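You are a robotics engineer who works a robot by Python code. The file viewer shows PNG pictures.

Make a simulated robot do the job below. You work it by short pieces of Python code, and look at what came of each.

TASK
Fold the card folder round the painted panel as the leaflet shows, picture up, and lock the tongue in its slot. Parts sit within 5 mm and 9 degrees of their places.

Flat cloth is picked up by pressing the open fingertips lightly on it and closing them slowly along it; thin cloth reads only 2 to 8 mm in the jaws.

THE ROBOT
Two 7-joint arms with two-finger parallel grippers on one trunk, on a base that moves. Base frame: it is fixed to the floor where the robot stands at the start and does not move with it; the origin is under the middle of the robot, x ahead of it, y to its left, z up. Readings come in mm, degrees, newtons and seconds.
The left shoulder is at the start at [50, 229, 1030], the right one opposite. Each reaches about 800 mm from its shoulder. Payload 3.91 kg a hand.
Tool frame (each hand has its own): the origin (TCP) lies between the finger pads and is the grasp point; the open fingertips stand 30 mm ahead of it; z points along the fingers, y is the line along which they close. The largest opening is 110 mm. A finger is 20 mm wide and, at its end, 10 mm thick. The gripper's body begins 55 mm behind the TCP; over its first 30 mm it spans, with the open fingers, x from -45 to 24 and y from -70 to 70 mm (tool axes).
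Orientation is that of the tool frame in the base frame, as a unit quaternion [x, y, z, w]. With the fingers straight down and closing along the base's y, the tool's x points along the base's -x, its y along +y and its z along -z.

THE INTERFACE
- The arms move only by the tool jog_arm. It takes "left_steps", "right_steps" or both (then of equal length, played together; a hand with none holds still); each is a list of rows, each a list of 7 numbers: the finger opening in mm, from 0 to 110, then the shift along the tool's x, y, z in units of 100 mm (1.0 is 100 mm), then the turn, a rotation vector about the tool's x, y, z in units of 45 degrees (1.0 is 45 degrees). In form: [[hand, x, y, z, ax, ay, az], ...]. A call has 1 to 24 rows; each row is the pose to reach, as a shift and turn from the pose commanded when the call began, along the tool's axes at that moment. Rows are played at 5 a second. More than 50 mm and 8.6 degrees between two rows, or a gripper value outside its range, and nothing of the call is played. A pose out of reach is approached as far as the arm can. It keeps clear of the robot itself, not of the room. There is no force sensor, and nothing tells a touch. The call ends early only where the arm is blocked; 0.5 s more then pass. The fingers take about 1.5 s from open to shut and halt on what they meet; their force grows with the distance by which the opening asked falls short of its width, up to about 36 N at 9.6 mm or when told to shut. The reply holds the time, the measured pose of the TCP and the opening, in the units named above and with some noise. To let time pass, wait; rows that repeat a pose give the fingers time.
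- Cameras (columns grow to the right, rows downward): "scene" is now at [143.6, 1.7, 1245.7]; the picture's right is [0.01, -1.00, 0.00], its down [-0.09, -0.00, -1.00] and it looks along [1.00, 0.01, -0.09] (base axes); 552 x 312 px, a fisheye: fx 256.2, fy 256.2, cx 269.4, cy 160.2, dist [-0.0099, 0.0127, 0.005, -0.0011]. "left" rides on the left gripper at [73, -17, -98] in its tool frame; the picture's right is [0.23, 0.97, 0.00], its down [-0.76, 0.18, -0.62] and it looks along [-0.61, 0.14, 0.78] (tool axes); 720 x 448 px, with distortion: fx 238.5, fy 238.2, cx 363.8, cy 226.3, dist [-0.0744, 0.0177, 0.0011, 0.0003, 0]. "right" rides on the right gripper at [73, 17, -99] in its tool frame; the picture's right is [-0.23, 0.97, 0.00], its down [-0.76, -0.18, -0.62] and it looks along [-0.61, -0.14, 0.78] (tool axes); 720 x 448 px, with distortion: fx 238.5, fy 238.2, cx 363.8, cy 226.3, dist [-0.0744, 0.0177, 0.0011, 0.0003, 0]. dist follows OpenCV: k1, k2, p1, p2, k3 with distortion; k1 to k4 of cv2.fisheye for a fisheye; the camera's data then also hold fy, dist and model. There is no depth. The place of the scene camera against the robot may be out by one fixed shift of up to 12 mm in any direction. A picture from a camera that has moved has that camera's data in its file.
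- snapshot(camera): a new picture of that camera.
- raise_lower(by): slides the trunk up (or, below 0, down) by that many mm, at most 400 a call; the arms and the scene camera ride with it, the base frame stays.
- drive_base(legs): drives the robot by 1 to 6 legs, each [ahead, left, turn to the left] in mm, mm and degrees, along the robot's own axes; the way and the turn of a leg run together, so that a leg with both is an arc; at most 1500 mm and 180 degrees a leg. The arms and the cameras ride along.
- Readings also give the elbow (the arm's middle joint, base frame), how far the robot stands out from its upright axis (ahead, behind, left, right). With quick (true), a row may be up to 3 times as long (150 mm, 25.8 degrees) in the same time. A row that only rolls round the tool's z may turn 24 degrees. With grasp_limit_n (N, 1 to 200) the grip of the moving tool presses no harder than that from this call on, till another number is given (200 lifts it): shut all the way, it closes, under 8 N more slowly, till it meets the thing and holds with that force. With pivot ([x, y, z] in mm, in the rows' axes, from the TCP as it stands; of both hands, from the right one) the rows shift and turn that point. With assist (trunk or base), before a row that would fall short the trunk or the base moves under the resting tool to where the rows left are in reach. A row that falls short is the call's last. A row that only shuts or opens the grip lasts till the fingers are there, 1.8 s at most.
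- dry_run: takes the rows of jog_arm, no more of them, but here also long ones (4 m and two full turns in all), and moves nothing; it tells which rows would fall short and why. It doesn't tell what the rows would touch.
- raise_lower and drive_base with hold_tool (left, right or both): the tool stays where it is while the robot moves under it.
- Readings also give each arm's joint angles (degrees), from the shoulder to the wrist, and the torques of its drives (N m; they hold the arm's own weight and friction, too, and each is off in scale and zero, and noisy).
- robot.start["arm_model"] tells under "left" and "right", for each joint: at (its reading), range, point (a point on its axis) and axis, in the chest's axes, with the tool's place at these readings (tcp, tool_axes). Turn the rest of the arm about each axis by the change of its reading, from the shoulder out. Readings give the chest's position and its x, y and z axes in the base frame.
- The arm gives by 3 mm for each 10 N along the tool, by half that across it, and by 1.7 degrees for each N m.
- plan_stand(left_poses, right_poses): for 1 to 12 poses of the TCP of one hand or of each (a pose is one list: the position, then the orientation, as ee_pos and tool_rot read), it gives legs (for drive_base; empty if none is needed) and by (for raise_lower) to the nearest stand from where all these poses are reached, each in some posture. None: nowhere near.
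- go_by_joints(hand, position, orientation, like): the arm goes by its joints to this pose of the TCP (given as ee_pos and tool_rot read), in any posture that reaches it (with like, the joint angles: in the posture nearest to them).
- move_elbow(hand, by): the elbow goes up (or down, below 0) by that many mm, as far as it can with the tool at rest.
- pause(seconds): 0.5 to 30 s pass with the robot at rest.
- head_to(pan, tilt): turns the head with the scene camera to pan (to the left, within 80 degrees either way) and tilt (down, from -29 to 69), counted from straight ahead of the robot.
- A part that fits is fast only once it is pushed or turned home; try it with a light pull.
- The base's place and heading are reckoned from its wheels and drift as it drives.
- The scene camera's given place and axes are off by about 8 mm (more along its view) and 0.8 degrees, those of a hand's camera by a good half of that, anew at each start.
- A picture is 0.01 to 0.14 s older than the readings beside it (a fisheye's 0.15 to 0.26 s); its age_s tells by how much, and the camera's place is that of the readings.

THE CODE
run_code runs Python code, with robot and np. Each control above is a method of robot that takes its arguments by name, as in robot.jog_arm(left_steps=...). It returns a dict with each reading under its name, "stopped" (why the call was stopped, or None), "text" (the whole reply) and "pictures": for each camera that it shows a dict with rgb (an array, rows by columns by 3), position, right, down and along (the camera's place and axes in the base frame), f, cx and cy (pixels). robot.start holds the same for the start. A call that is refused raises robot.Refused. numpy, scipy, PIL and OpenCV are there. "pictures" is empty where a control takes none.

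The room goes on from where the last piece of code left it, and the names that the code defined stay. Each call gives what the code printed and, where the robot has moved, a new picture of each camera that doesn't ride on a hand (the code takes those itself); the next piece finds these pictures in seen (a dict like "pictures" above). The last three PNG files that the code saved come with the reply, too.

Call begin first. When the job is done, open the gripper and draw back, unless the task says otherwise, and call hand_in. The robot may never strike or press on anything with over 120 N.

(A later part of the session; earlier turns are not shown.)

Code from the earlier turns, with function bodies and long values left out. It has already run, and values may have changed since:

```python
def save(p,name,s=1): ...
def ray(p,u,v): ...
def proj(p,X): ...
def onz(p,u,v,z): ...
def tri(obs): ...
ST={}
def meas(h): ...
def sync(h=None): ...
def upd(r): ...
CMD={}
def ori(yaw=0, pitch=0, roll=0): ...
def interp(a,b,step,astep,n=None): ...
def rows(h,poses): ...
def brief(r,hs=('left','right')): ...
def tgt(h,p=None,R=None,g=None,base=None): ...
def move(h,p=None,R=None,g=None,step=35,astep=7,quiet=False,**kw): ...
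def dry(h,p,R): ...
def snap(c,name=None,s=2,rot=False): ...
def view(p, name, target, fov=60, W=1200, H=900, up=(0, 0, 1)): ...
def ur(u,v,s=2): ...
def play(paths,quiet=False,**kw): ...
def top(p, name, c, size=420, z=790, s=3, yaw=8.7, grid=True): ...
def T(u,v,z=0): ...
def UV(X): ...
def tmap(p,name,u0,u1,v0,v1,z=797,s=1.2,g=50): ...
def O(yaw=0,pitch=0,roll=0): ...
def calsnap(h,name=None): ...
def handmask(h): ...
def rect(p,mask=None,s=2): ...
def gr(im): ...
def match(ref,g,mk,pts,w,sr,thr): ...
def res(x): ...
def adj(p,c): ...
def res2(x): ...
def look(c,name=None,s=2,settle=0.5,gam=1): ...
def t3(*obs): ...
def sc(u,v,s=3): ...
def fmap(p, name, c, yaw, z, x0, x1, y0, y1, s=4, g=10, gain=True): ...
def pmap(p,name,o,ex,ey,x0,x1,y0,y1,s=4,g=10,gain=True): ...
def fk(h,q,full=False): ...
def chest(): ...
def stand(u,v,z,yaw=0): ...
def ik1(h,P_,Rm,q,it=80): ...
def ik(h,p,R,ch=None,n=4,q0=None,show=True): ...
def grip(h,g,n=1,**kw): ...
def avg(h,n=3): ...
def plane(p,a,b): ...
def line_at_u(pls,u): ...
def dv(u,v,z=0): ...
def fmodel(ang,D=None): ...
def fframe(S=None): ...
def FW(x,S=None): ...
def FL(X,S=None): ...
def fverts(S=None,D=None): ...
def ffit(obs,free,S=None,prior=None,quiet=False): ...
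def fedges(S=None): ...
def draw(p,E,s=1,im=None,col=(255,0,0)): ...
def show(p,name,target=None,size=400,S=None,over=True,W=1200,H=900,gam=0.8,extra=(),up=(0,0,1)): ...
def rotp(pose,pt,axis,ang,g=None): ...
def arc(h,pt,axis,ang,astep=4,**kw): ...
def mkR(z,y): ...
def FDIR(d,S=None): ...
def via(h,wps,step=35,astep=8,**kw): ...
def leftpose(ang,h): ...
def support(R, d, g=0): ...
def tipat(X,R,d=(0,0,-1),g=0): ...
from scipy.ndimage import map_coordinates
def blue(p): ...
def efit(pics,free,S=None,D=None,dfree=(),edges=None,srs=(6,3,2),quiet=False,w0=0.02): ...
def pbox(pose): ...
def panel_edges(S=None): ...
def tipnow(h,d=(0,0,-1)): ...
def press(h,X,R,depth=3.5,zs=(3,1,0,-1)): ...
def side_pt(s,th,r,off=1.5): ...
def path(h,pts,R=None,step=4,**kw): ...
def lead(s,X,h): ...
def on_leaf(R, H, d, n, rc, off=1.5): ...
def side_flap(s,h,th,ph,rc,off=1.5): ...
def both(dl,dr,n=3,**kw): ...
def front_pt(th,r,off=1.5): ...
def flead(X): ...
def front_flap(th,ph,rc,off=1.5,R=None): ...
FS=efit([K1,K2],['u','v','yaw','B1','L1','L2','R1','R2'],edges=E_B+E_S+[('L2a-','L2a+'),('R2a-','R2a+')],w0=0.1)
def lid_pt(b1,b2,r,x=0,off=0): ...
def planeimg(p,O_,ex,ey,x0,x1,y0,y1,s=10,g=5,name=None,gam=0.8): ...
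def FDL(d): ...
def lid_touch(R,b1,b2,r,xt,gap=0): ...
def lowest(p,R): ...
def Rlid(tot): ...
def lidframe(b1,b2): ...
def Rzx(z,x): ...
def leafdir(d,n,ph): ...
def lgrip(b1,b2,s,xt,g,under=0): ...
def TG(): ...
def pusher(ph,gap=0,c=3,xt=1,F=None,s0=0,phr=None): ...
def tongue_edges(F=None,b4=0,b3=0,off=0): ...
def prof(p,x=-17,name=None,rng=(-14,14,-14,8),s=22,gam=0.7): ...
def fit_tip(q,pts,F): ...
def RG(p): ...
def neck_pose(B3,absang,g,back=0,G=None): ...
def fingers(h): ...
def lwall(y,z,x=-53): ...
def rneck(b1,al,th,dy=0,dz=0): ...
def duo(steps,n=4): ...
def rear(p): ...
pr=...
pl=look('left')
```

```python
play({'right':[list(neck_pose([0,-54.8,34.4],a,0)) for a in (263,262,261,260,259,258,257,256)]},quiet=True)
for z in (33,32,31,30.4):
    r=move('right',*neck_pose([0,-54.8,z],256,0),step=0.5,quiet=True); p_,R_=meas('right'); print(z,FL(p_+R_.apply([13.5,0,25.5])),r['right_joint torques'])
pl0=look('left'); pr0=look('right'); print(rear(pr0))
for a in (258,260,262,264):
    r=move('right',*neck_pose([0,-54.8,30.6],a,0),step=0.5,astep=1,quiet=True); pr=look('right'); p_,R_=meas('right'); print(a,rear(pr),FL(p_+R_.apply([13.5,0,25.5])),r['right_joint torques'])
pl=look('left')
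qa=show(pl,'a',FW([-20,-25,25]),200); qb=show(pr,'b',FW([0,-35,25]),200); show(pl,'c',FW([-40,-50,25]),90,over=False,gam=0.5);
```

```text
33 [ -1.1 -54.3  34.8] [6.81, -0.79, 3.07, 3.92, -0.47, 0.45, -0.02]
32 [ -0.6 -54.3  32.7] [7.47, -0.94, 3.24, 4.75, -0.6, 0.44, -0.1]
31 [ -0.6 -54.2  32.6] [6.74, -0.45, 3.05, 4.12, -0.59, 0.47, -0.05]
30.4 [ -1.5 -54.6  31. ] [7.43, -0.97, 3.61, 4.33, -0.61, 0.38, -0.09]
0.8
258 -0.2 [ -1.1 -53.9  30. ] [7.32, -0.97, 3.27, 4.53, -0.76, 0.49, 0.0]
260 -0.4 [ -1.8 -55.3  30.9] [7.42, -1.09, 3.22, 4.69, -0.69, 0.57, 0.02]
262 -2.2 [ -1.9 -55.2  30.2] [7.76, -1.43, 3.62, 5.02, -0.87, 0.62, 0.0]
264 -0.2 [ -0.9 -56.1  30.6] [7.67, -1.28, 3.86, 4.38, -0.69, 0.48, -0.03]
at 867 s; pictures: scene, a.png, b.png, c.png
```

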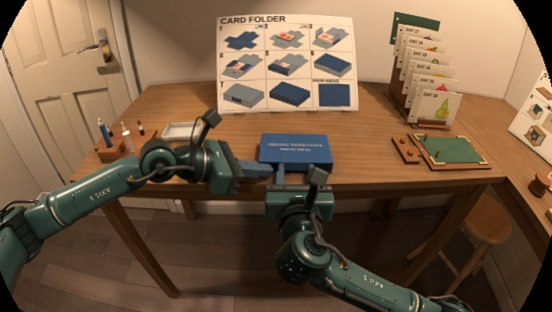

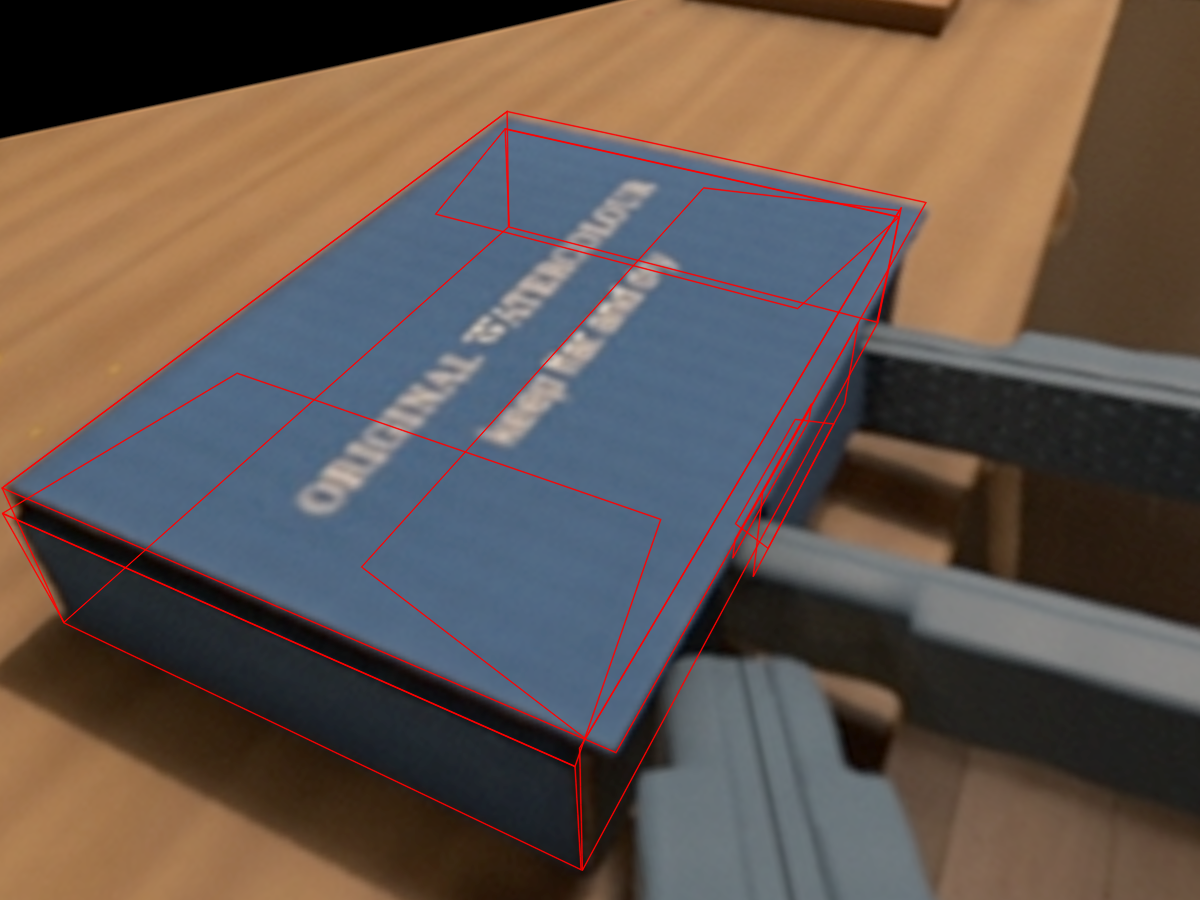

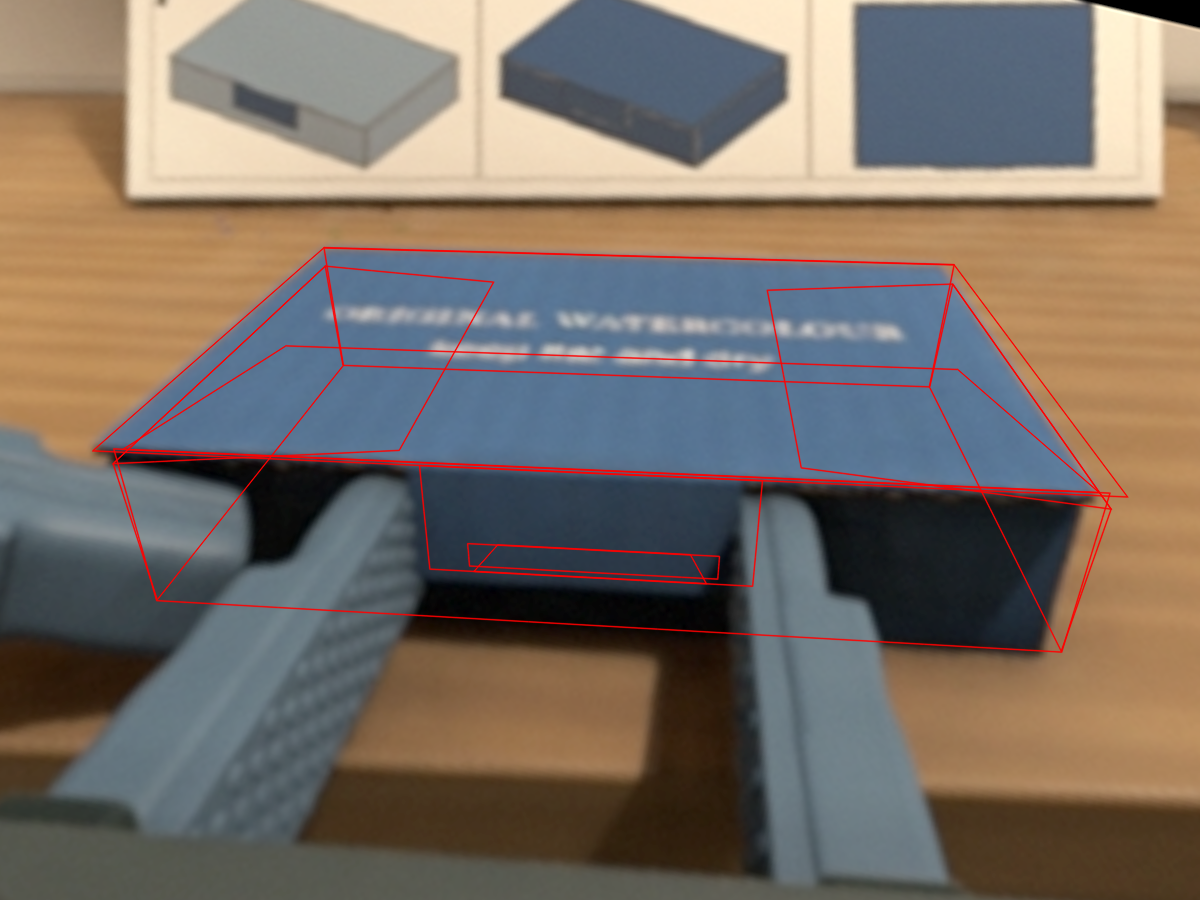

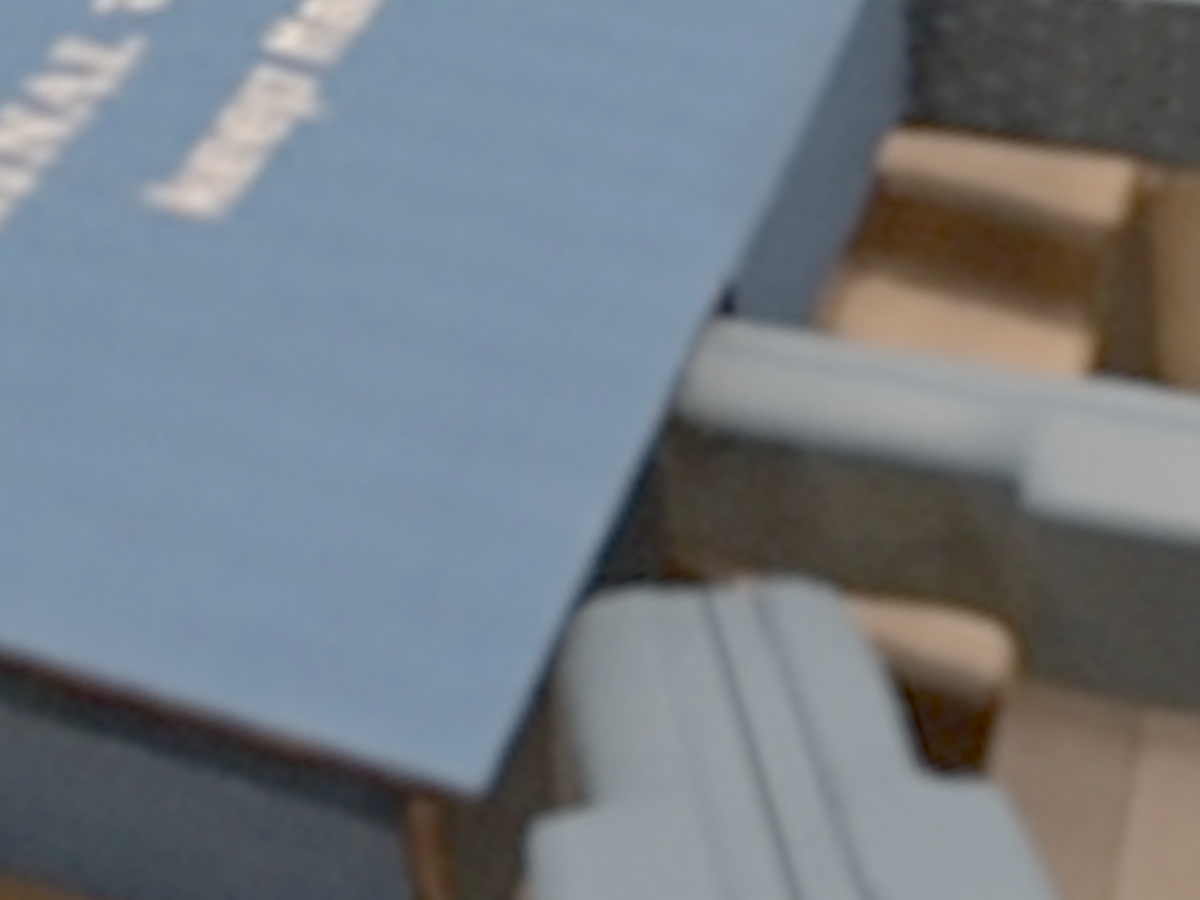

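```python
for a in (266,268,270,272):
    r=move('right',*neck_pose([0,-54.8,30.5],a,0),step=0.5,astep=1,quiet=True); pr=look('right'); p_,R_=meas('right'); h_=rear(pr); print(a,h_,FL(p_+R_.apply([13.5,0,25.5])),r['right_joint torques'])
    if h_>2: break
pl=look('left')
qa=show(pl,'a',FW([-20,-25,25]),200); qb=show(pr,'b',FW([0,-35,25]),200); show(pl,'c',FW([-40,-50,25]),90,over=False,gam=0.5);
```

```text
266 -0.8 [ -1.7 -55.   30.5] [7.67, -0.86, 3.47, 4.88, -0.87, 0.39, -0.02]
268 -1.0 [ -0.1 -53.9  30.1] [7.24, -0.79, 3.55, 4.77, -0.81, 0.44, -0.05]
270 2.0 [ -1.6 -54.4  29.9] [7.52, -0.9, 3.54, 4.77, -0.85, 0.51, -0.02]
272 5.8 [ -0.6 -54.   31.2] [7.36, -0.89, 3.69, 4.66, -0.86, 0.39, -0.04]
at 872 s; pictures: scene, a.png, b.png, c.png
```

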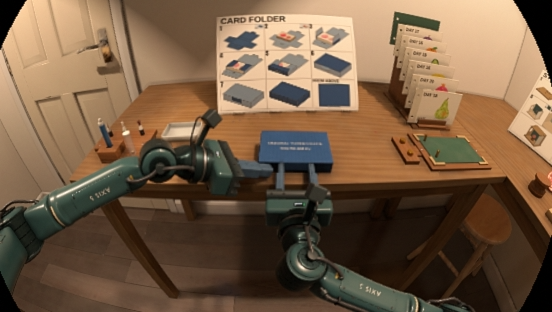

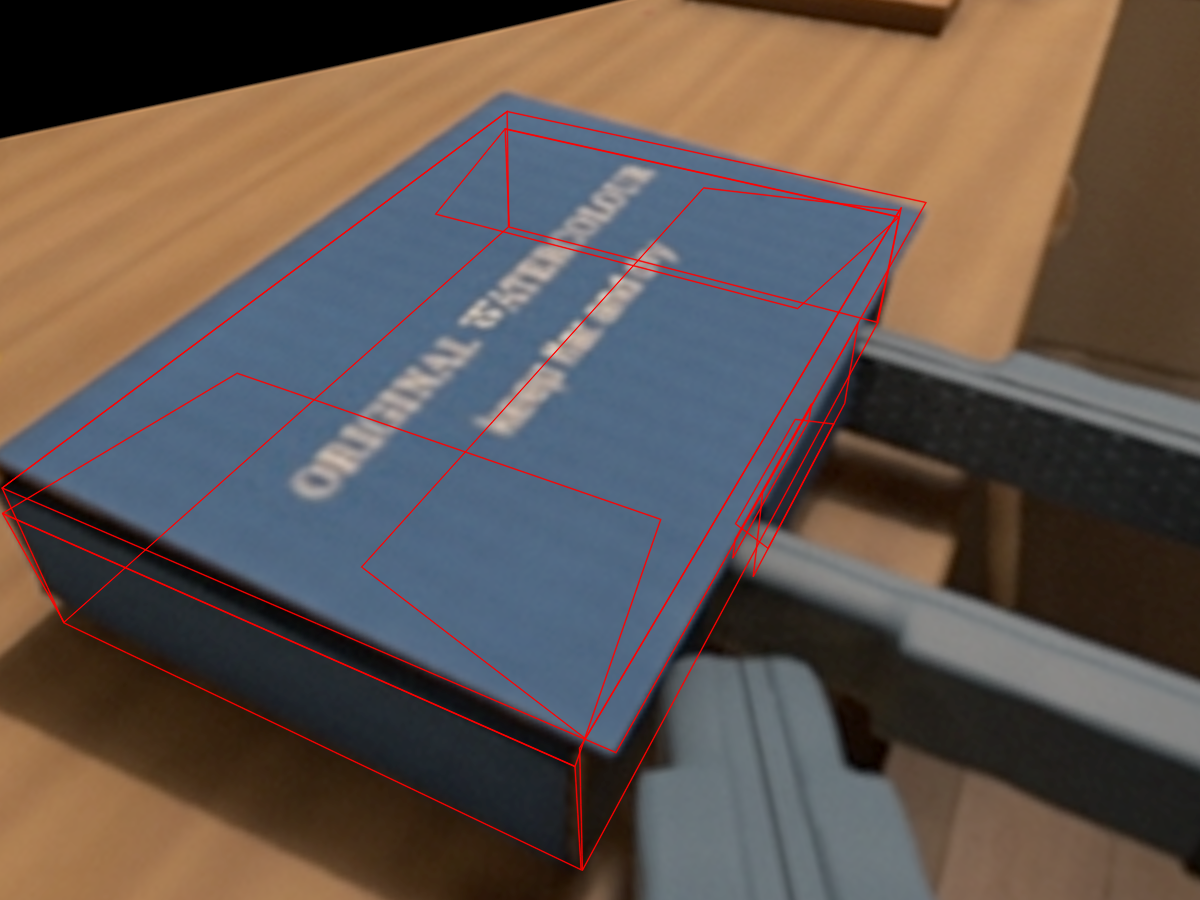

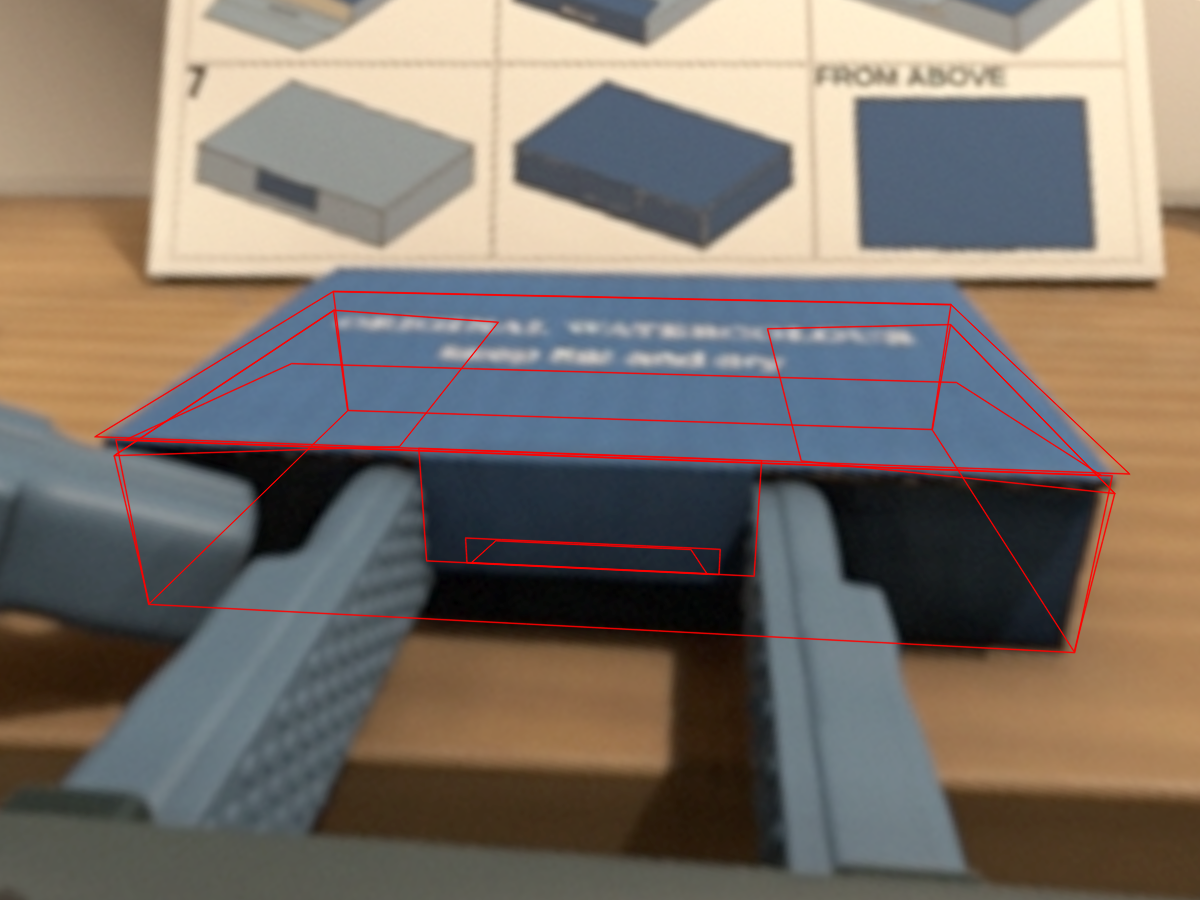

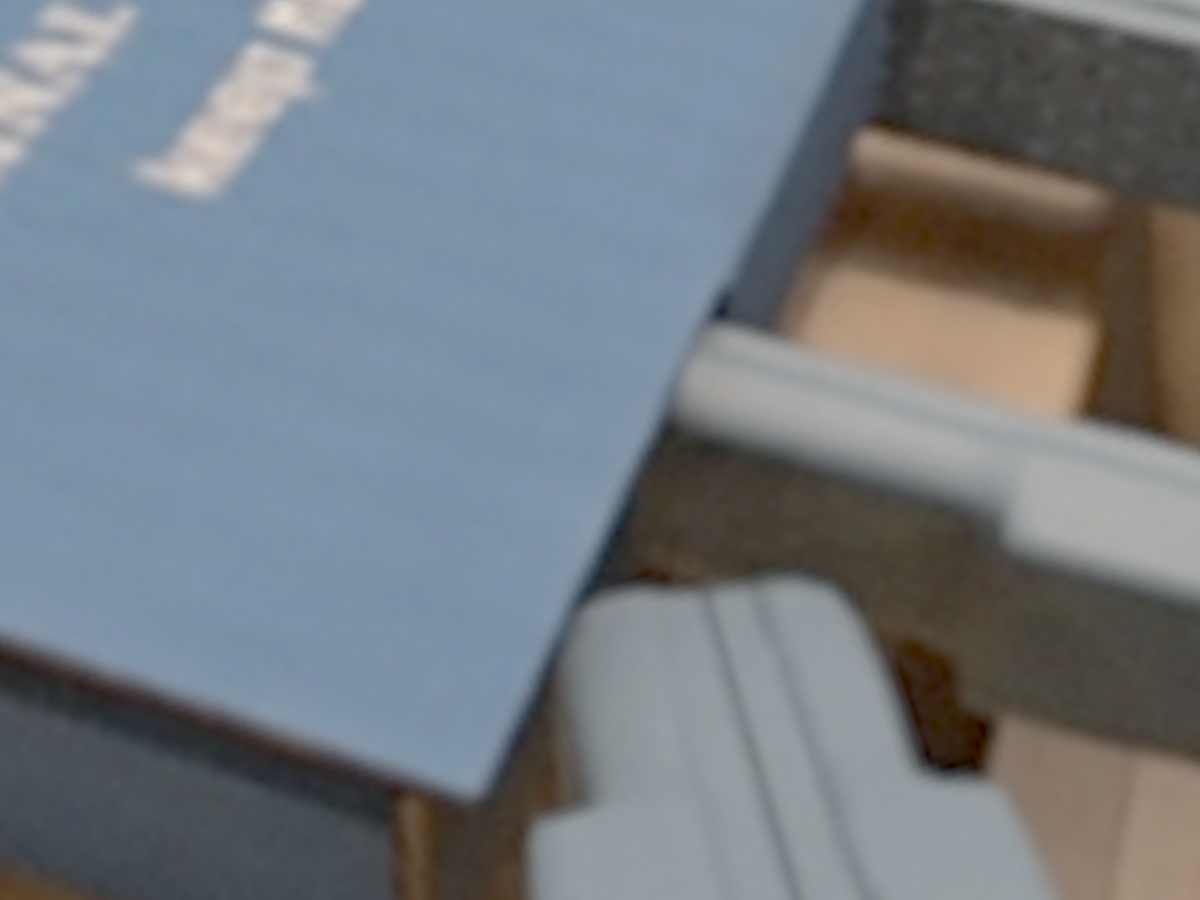

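```python
play({'right':[list(neck_pose([0,-54.8,30.5],a,0)) for a in (271,270,269,268.3,268)]},quiet=True)
via('left',[lwall(-56,24,-55),lwall(-66,26,-68),lwall(-70,55,-85)],step=5)
RLb=O(-90+FS['yaw'],50,180)
via('left',[(tipat(FW([-50,-35,60]),RLb),RLb,0),(tipat(FW([-8,-25,45]),RLb),RLb,0)],step=12,astep=6)
for z in (37,34,32,30.5,29,27.5):
    r=move('left',tipat(FW([-8,-25,z]),RLb),RLb,step=3,quiet=True); print(z,tipnow('left'),r['left_joint torques'])
pl=look('left'); pr=look('right'); print(rear(pr))
qa=show(pl,'a',FW([-10,-25,25]),200); qb=show(pr,'b',FW([0,-35,25]),200);
```

```text
left pos [586.4 170.2 858.5] err [-1.2  1.9 -1.4] rot err [ 0.2 -0.1  0.1] w 0.2 q [58.7, 49.2, -64.8, 112.6, -93.6, 34.3, -16.3]
left pos [662.8  93.1 872.5] err [-0.6  1.6 -0.6] rot err [0.1 0.  0.1] w 0.2 q [74.5, 19.8, -66.7, 72.8, -74.1, 66.2, -47.9]
37 [ -9.5 -25.1  35.8] [15.07, -0.59, 5.58, 0.55, 0.66, -0.81, -0.15]
34 [-10.8 -26.4  32.2] [15.69, -0.52, 5.8, 0.79, 0.6, -0.78, -0.19]
32 [ -9.4 -24.7  32. ] [15.08, -1.13, 5.49, 0.32, 0.56, -0.74, -0.19]
30.5 [ -9.3 -24.7  31.9] [13.51, -0.47, 4.37, 0.23, 0.35, -0.45, -0.21]
29 [ -9.2 -24.6  31.8] [12.75, -0.63, 4.05, -0.21, 0.15, -0.3, -0.17]
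27.5 [ -8.9 -24.2  31.7] [11.14, -1.06, 2.97, -0.65, -0.16, -0.1, -0.17]
-0.4
at 883 s; pictures: scene, a.png, b.png
```

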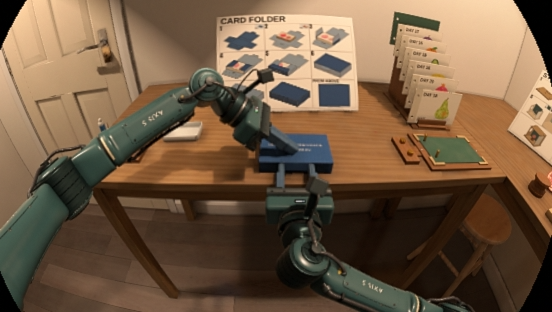

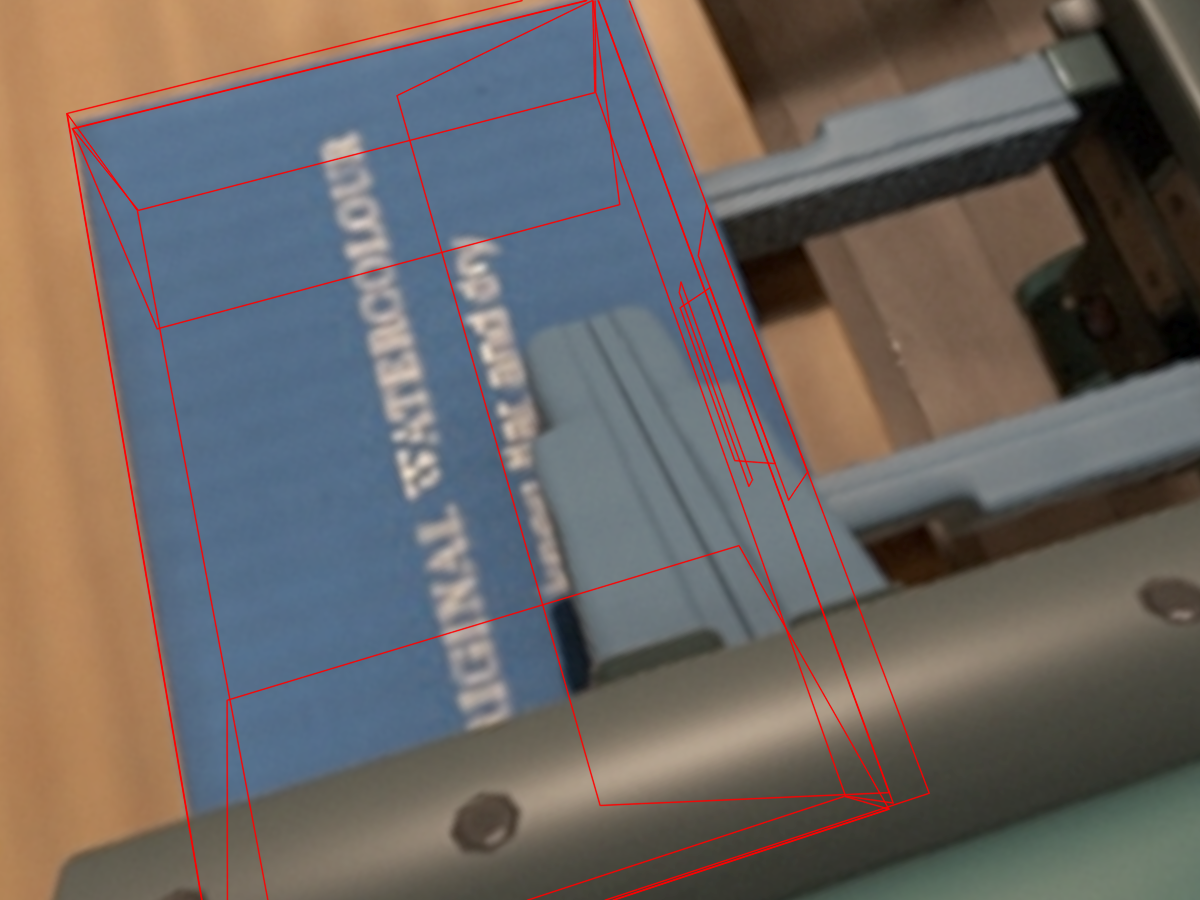

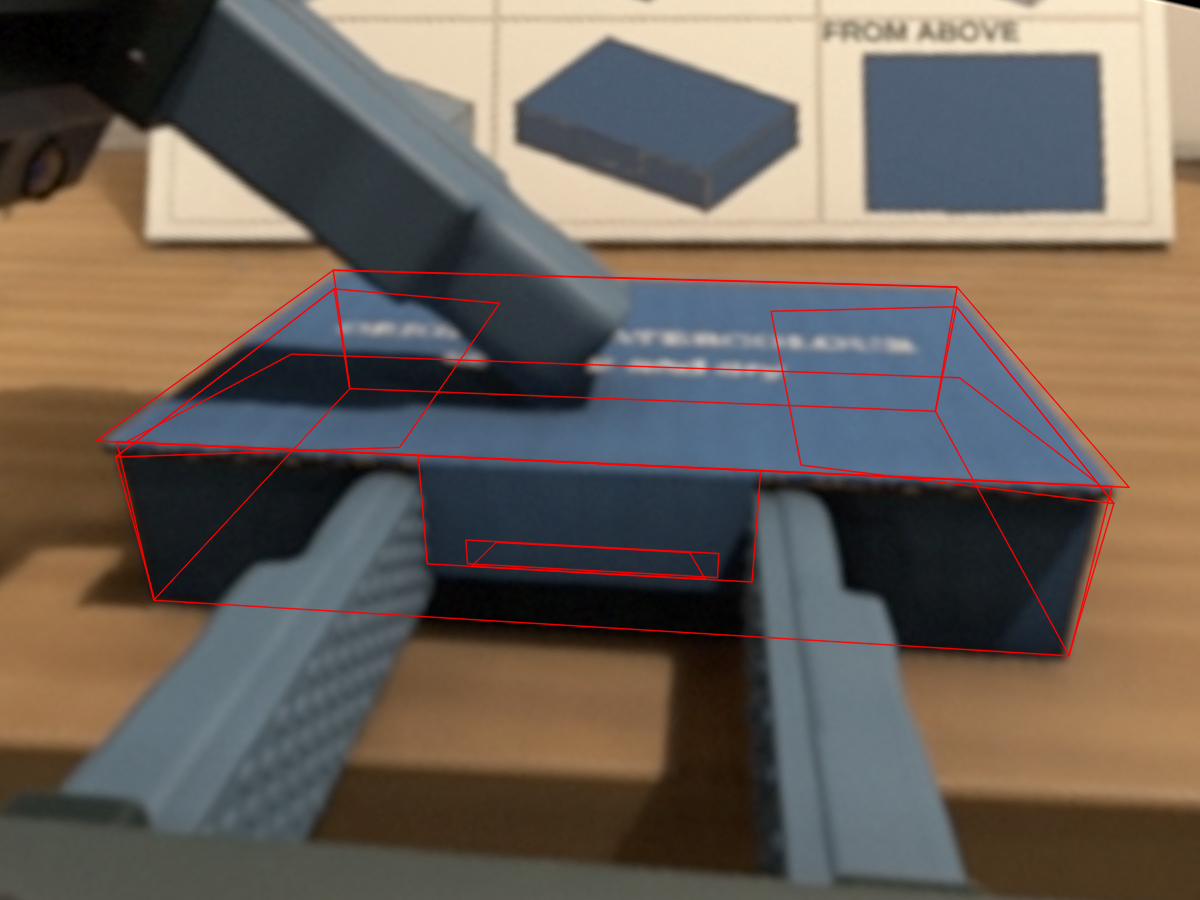

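```python
grip('right',57,3)
move('right',*neck_pose([0,-54.8,30.5],268,57,16),step=4)
pl0=look('left'); pr0=look('right')
show(pr0,'a',FW([0,-45,20]),180,over=False,gam=0.6)
RN=RG(72); SU=RN.apply([10,0,29.5]); print(FDL(SU),FDL(RN.apply([-10,0,29.5])))
def rpush(y,z=20.5,x=-0.6): return (FW([x,y,z])-SU,RN,0)
move('right',FW([-0.6,-70,24])-SU,RN,57,step=4,astep=4); grip('right',0,3,grasp_limit_n=15)
move('right',*rpush(-60),step=3)
for y in (-58,-56.5,-55,-54,-53,-52):
    r=move('right',*rpush(y),step=1,quiet=True); p_,R_=meas('right'); print(y,FL(p_+R_.apply([10,0,29.5])),r['right_joint torques'])
pl=look('left'); pr=look('right')
show(pl,'b',FW([0,-40,25]),120,over=False,gam=0.6); show(pr,'c',FW([0,-45,20]),180,over=False,gam=0.6);
```

```text
right width 56.6
right pos [595.7  60.8 819.6] err [ 0.8  1.  -0.4] rot err [-0.2 -0.2 -0.1] w 56.6 q [21.5, 18.8, -59.0, 118.4, -50.8, -72.4, -112.9]
[-0.  31.1  0.4] [  0.   25.  -18.6]
right pos [590.7  60.8 824.4] err [ 0.2  1.5 -0.7] rot err [-0.  -0.1  0.1] w 56.6 q [24.0, 14.6, -53.5, 123.6, -31.2, -84.4, -126.7]
right width 0.0
right pos [600.5  61.6 820.5] err [ 0.1  1.1 -1.1] rot err [-0.  -0.1  0.1] w 0.0 q [24.8, 14.6, -52.9, 121.7, -30.3, -83.1, -126.2]
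-58 [ -0.5 -57.   21.8] [8.27, -2.05, 3.59, 4.34, -0.66, 0.64, -0.06]
-56.5 [ -1.5 -56.9  21.3] [8.13, -2.12, 3.67, 4.38, -0.65, 0.62, -0.14]
-55 [ -1.6 -54.7  20.6] [8.37, -2.02, 3.83, 4.49, -0.79, 0.7, -0.09]
-54 [ -1.7 -54.6  20.6] [8.38, -1.95, 3.81, 4.39, -0.79, 0.74, -0.08]
-53 [ -1.1 -54.1  21.4] [8.52, -1.7, 3.94, 3.54, -0.62, 0.85, -0.07]
-52 [ -1.5 -52.5  21.7] [8.56, -2.04, 3.91, 3.79, -0.64, 0.78, -0.06]
at 897 s; pictures: scene, a.png, b.png, c.png
```

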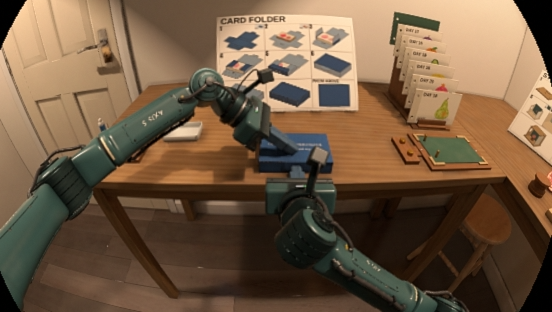

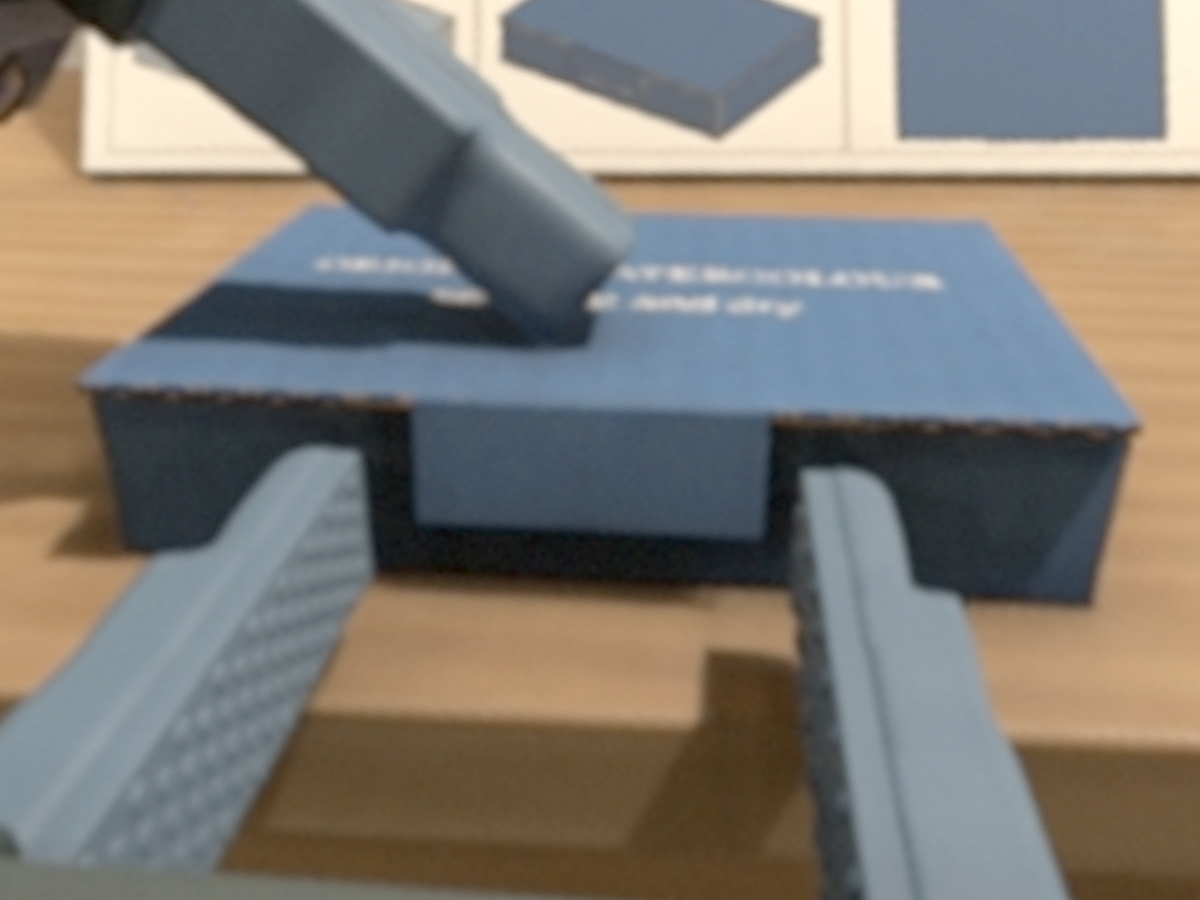

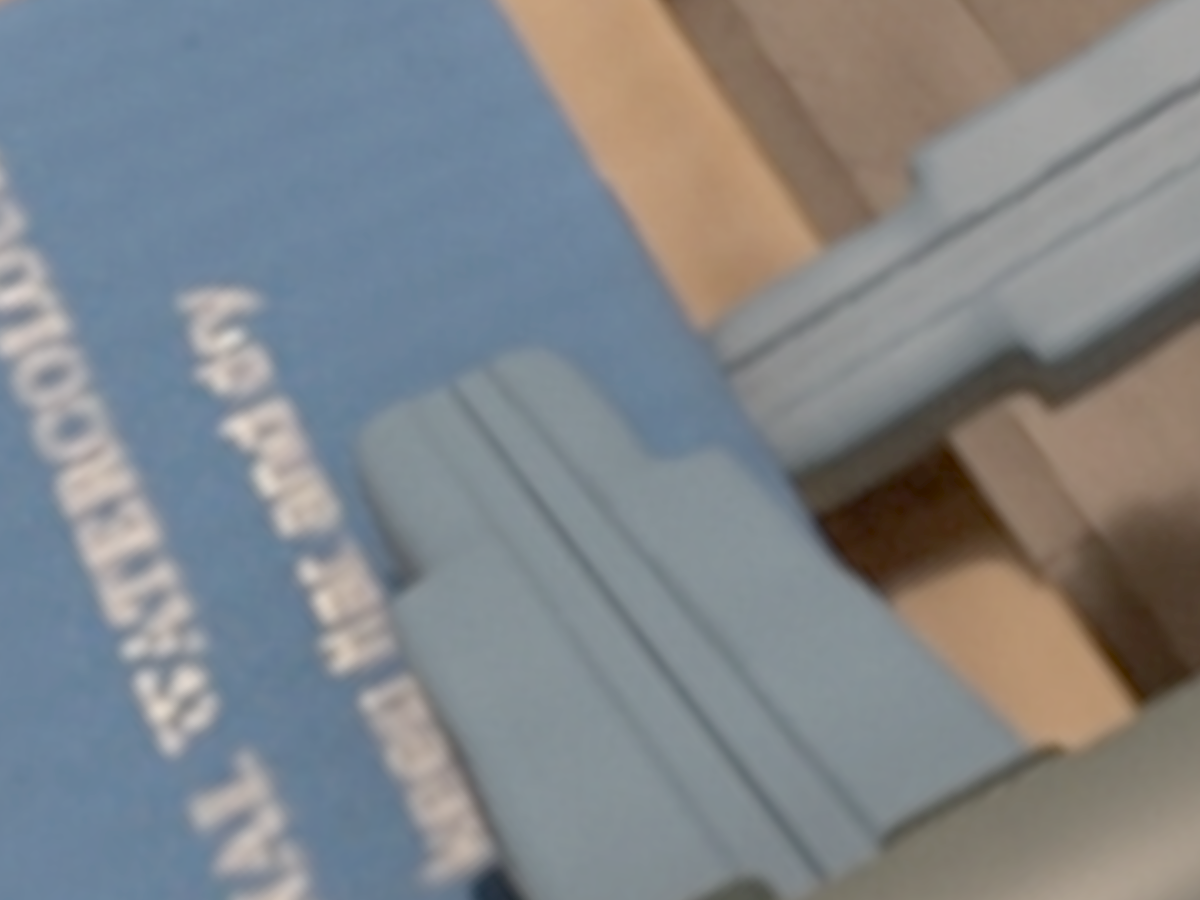

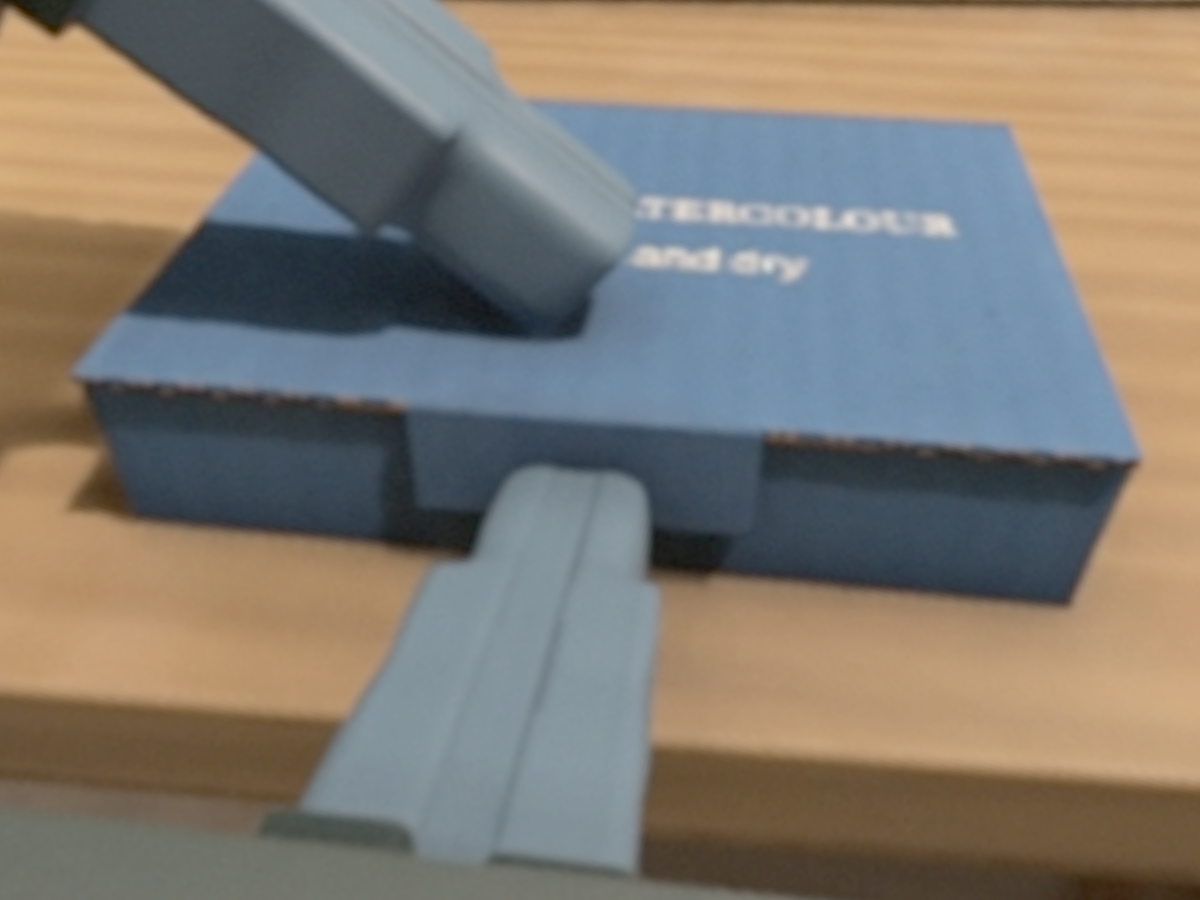

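```python
def front_y(p):
    B=blue(p); out=[]
    for x in (-60,-50,45,55,65):
        ys=np.arange(-62,-42,0.1); q=proj(p,FW(np.c_[ys*0+x,ys,ys*0-1.5])); pr_=map_coordinates(B,[q[:,1],q[:,0]],order=1)
        g=pr_[12:]-pr_[:-12]; out.append(ys[g.argmax()+6])
    return np.round(out,1)
print(front_y(pr))
for y in (-51,-50,-49,-48):
    r=move('right',*rpush(y,20),step=1,quiet=True); pr=look('right'); p_,R_=meas('right'); print(y,FL(p_+R_.apply([10,0,29.5])),ST['r']['right_joint torques'],front_y(pr),tipnow('left'))
pl=look('left')
show(pl,'b',FW([0,-40,25]),120,over=False,gam=0.6); show(pr,'c',FW([0,-45,20]),180,over=False,gam=0.6);
```

```text
[-48.1 -48.4 -48.7 -48.7 -48.6]
-51 [ -1.7 -51.3  21.4] [8.51, -0.55, 4.45, 4.07, -0.87, 0.61, -0.07] [-48.3 -48.2 -48.6 -48.5 -48.4] [ -8.6 -23.9  30.7]
-50 [ -2.2 -51.   21.9] [7.68, -1.54, 3.82, 3.53, -0.52, 0.61, -0.08] [-45.2 -45.5 -45.3 -45.4 -45.1] [ -8.5 -23.9  30.7]
-49 [ -2.6 -48.9  21.6] [8.19, -0.6, 4.0, 3.52, -0.61, 0.43, -0.07] [-46.5 -46.8 -46.7 -46.1 -46.1] [ -8.6 -24.   30.7]
-48 [  0.  -46.8  21.6] [8.43, -1.26, 4.29, 3.75, -0.79, 0.56, -0.05] [-45.3 -45.  -43.9 -43.8 -43.5] [ -8.5 -23.9  30.7]
at 902 s; pictures: scene, b.png, c.png
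```

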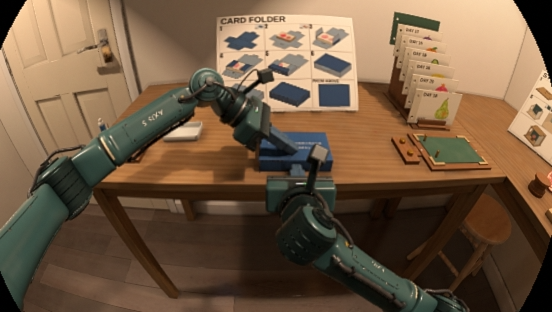

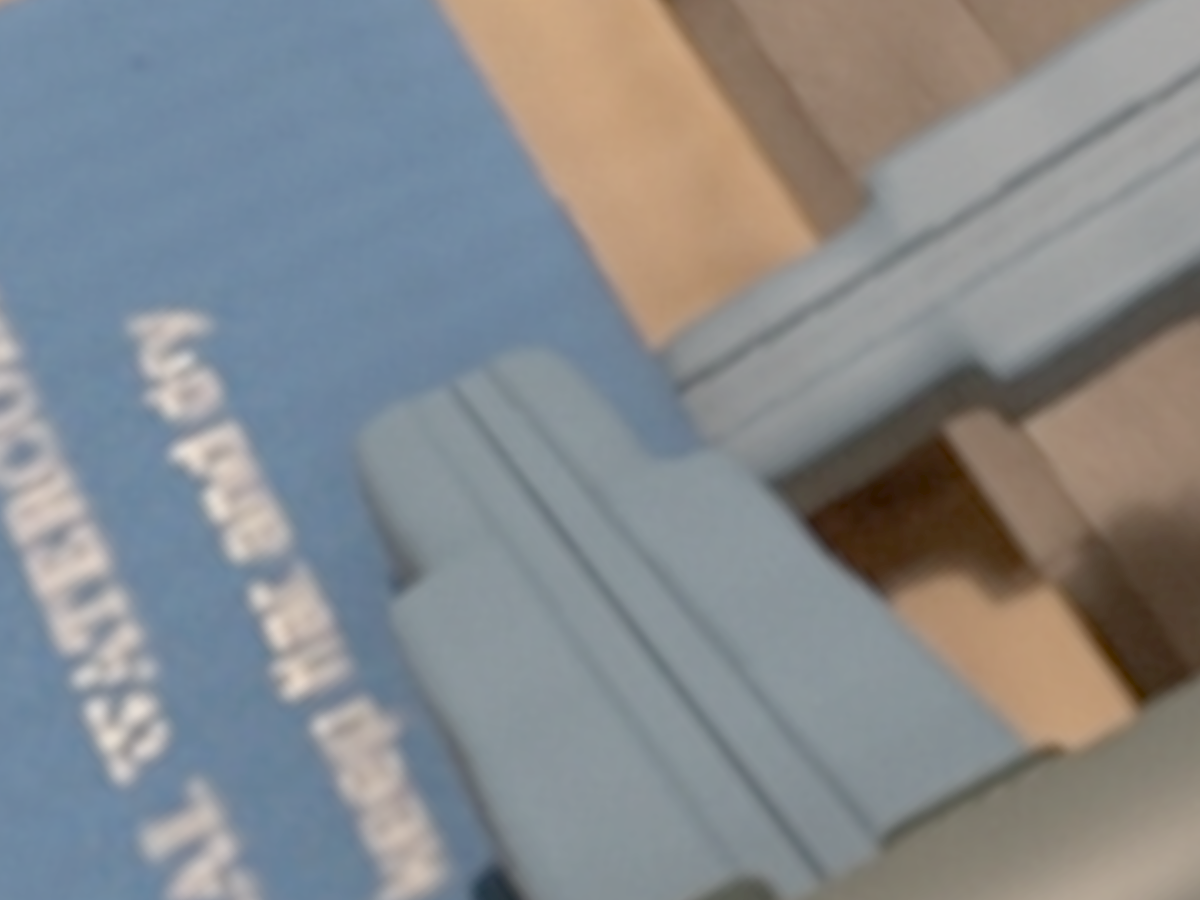

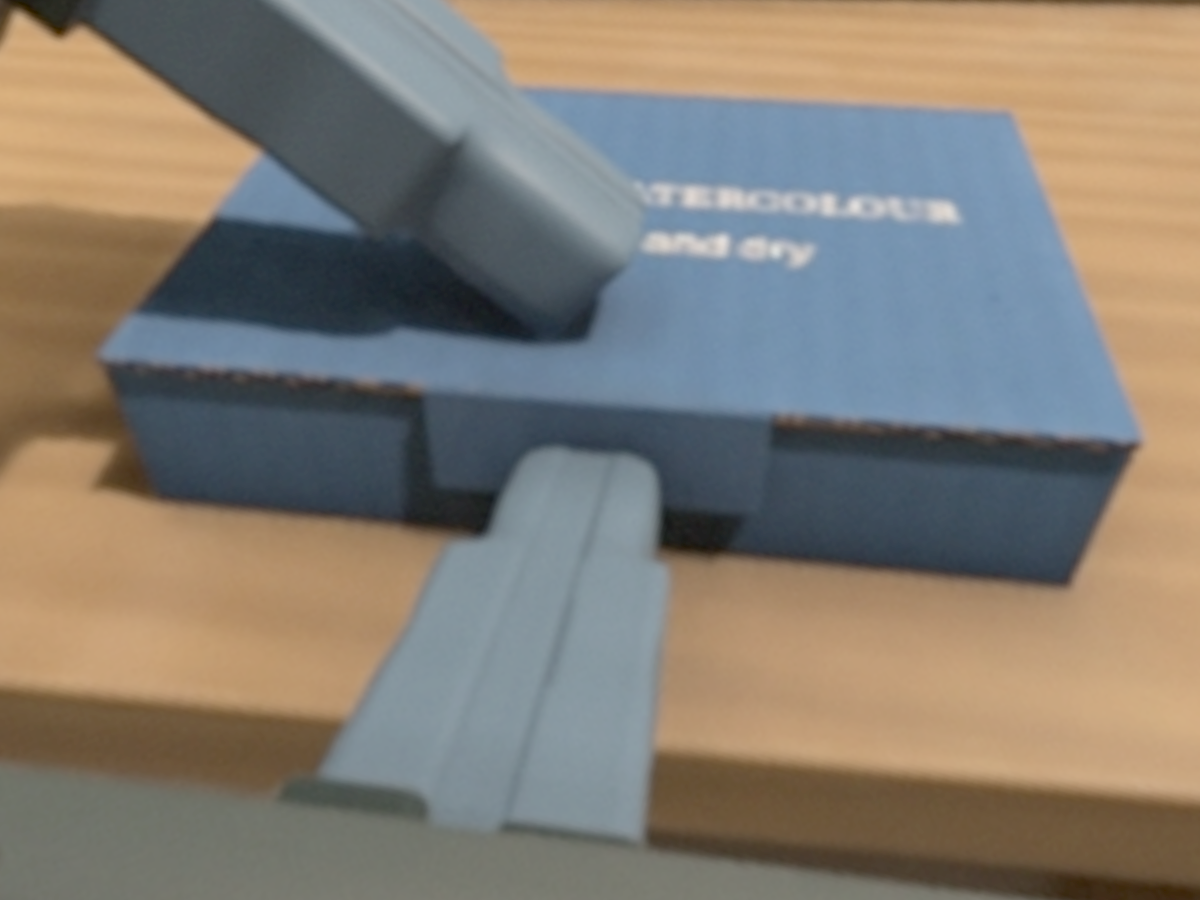

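```python
FS['u']+=5.5
move('right',*rpush(-62,21),step=2,quiet=True)
pr0=look('right',settle=1); show(pr0,'a',FW([0,-45,20]),180,over=False,gam=0.6)
y0=FS['yaw']
r=via('right',[(FW([10,-115,50]),RG(80),0),(FW([50,-125,75]),O(y0+30,88,180),0),(FW([90,-115,85]),O(y0+60,90,180),0)],step=15,astep=5)
print(UV(r['right_elbow']))
pr=look('right'); show(pr,'b',FW([0,-50,18]),130,over=False,gam=0.5); show(pr,'c',FW([0,-30,18]),220,gam=0.6);
```

```text
right pos [593.  -31.5 886.2] err [ 0.4 -0.1 -0.3] rot err [-0.3  0.1 -0.1] w 0.0 q [38.6, 68.8, -55.5, 119.8, -3.2, 12.2, -108.9]
[ -363.7 -1015.2   919. ]
at 908 s; pictures: scene, a.png, b.png, c.png
```

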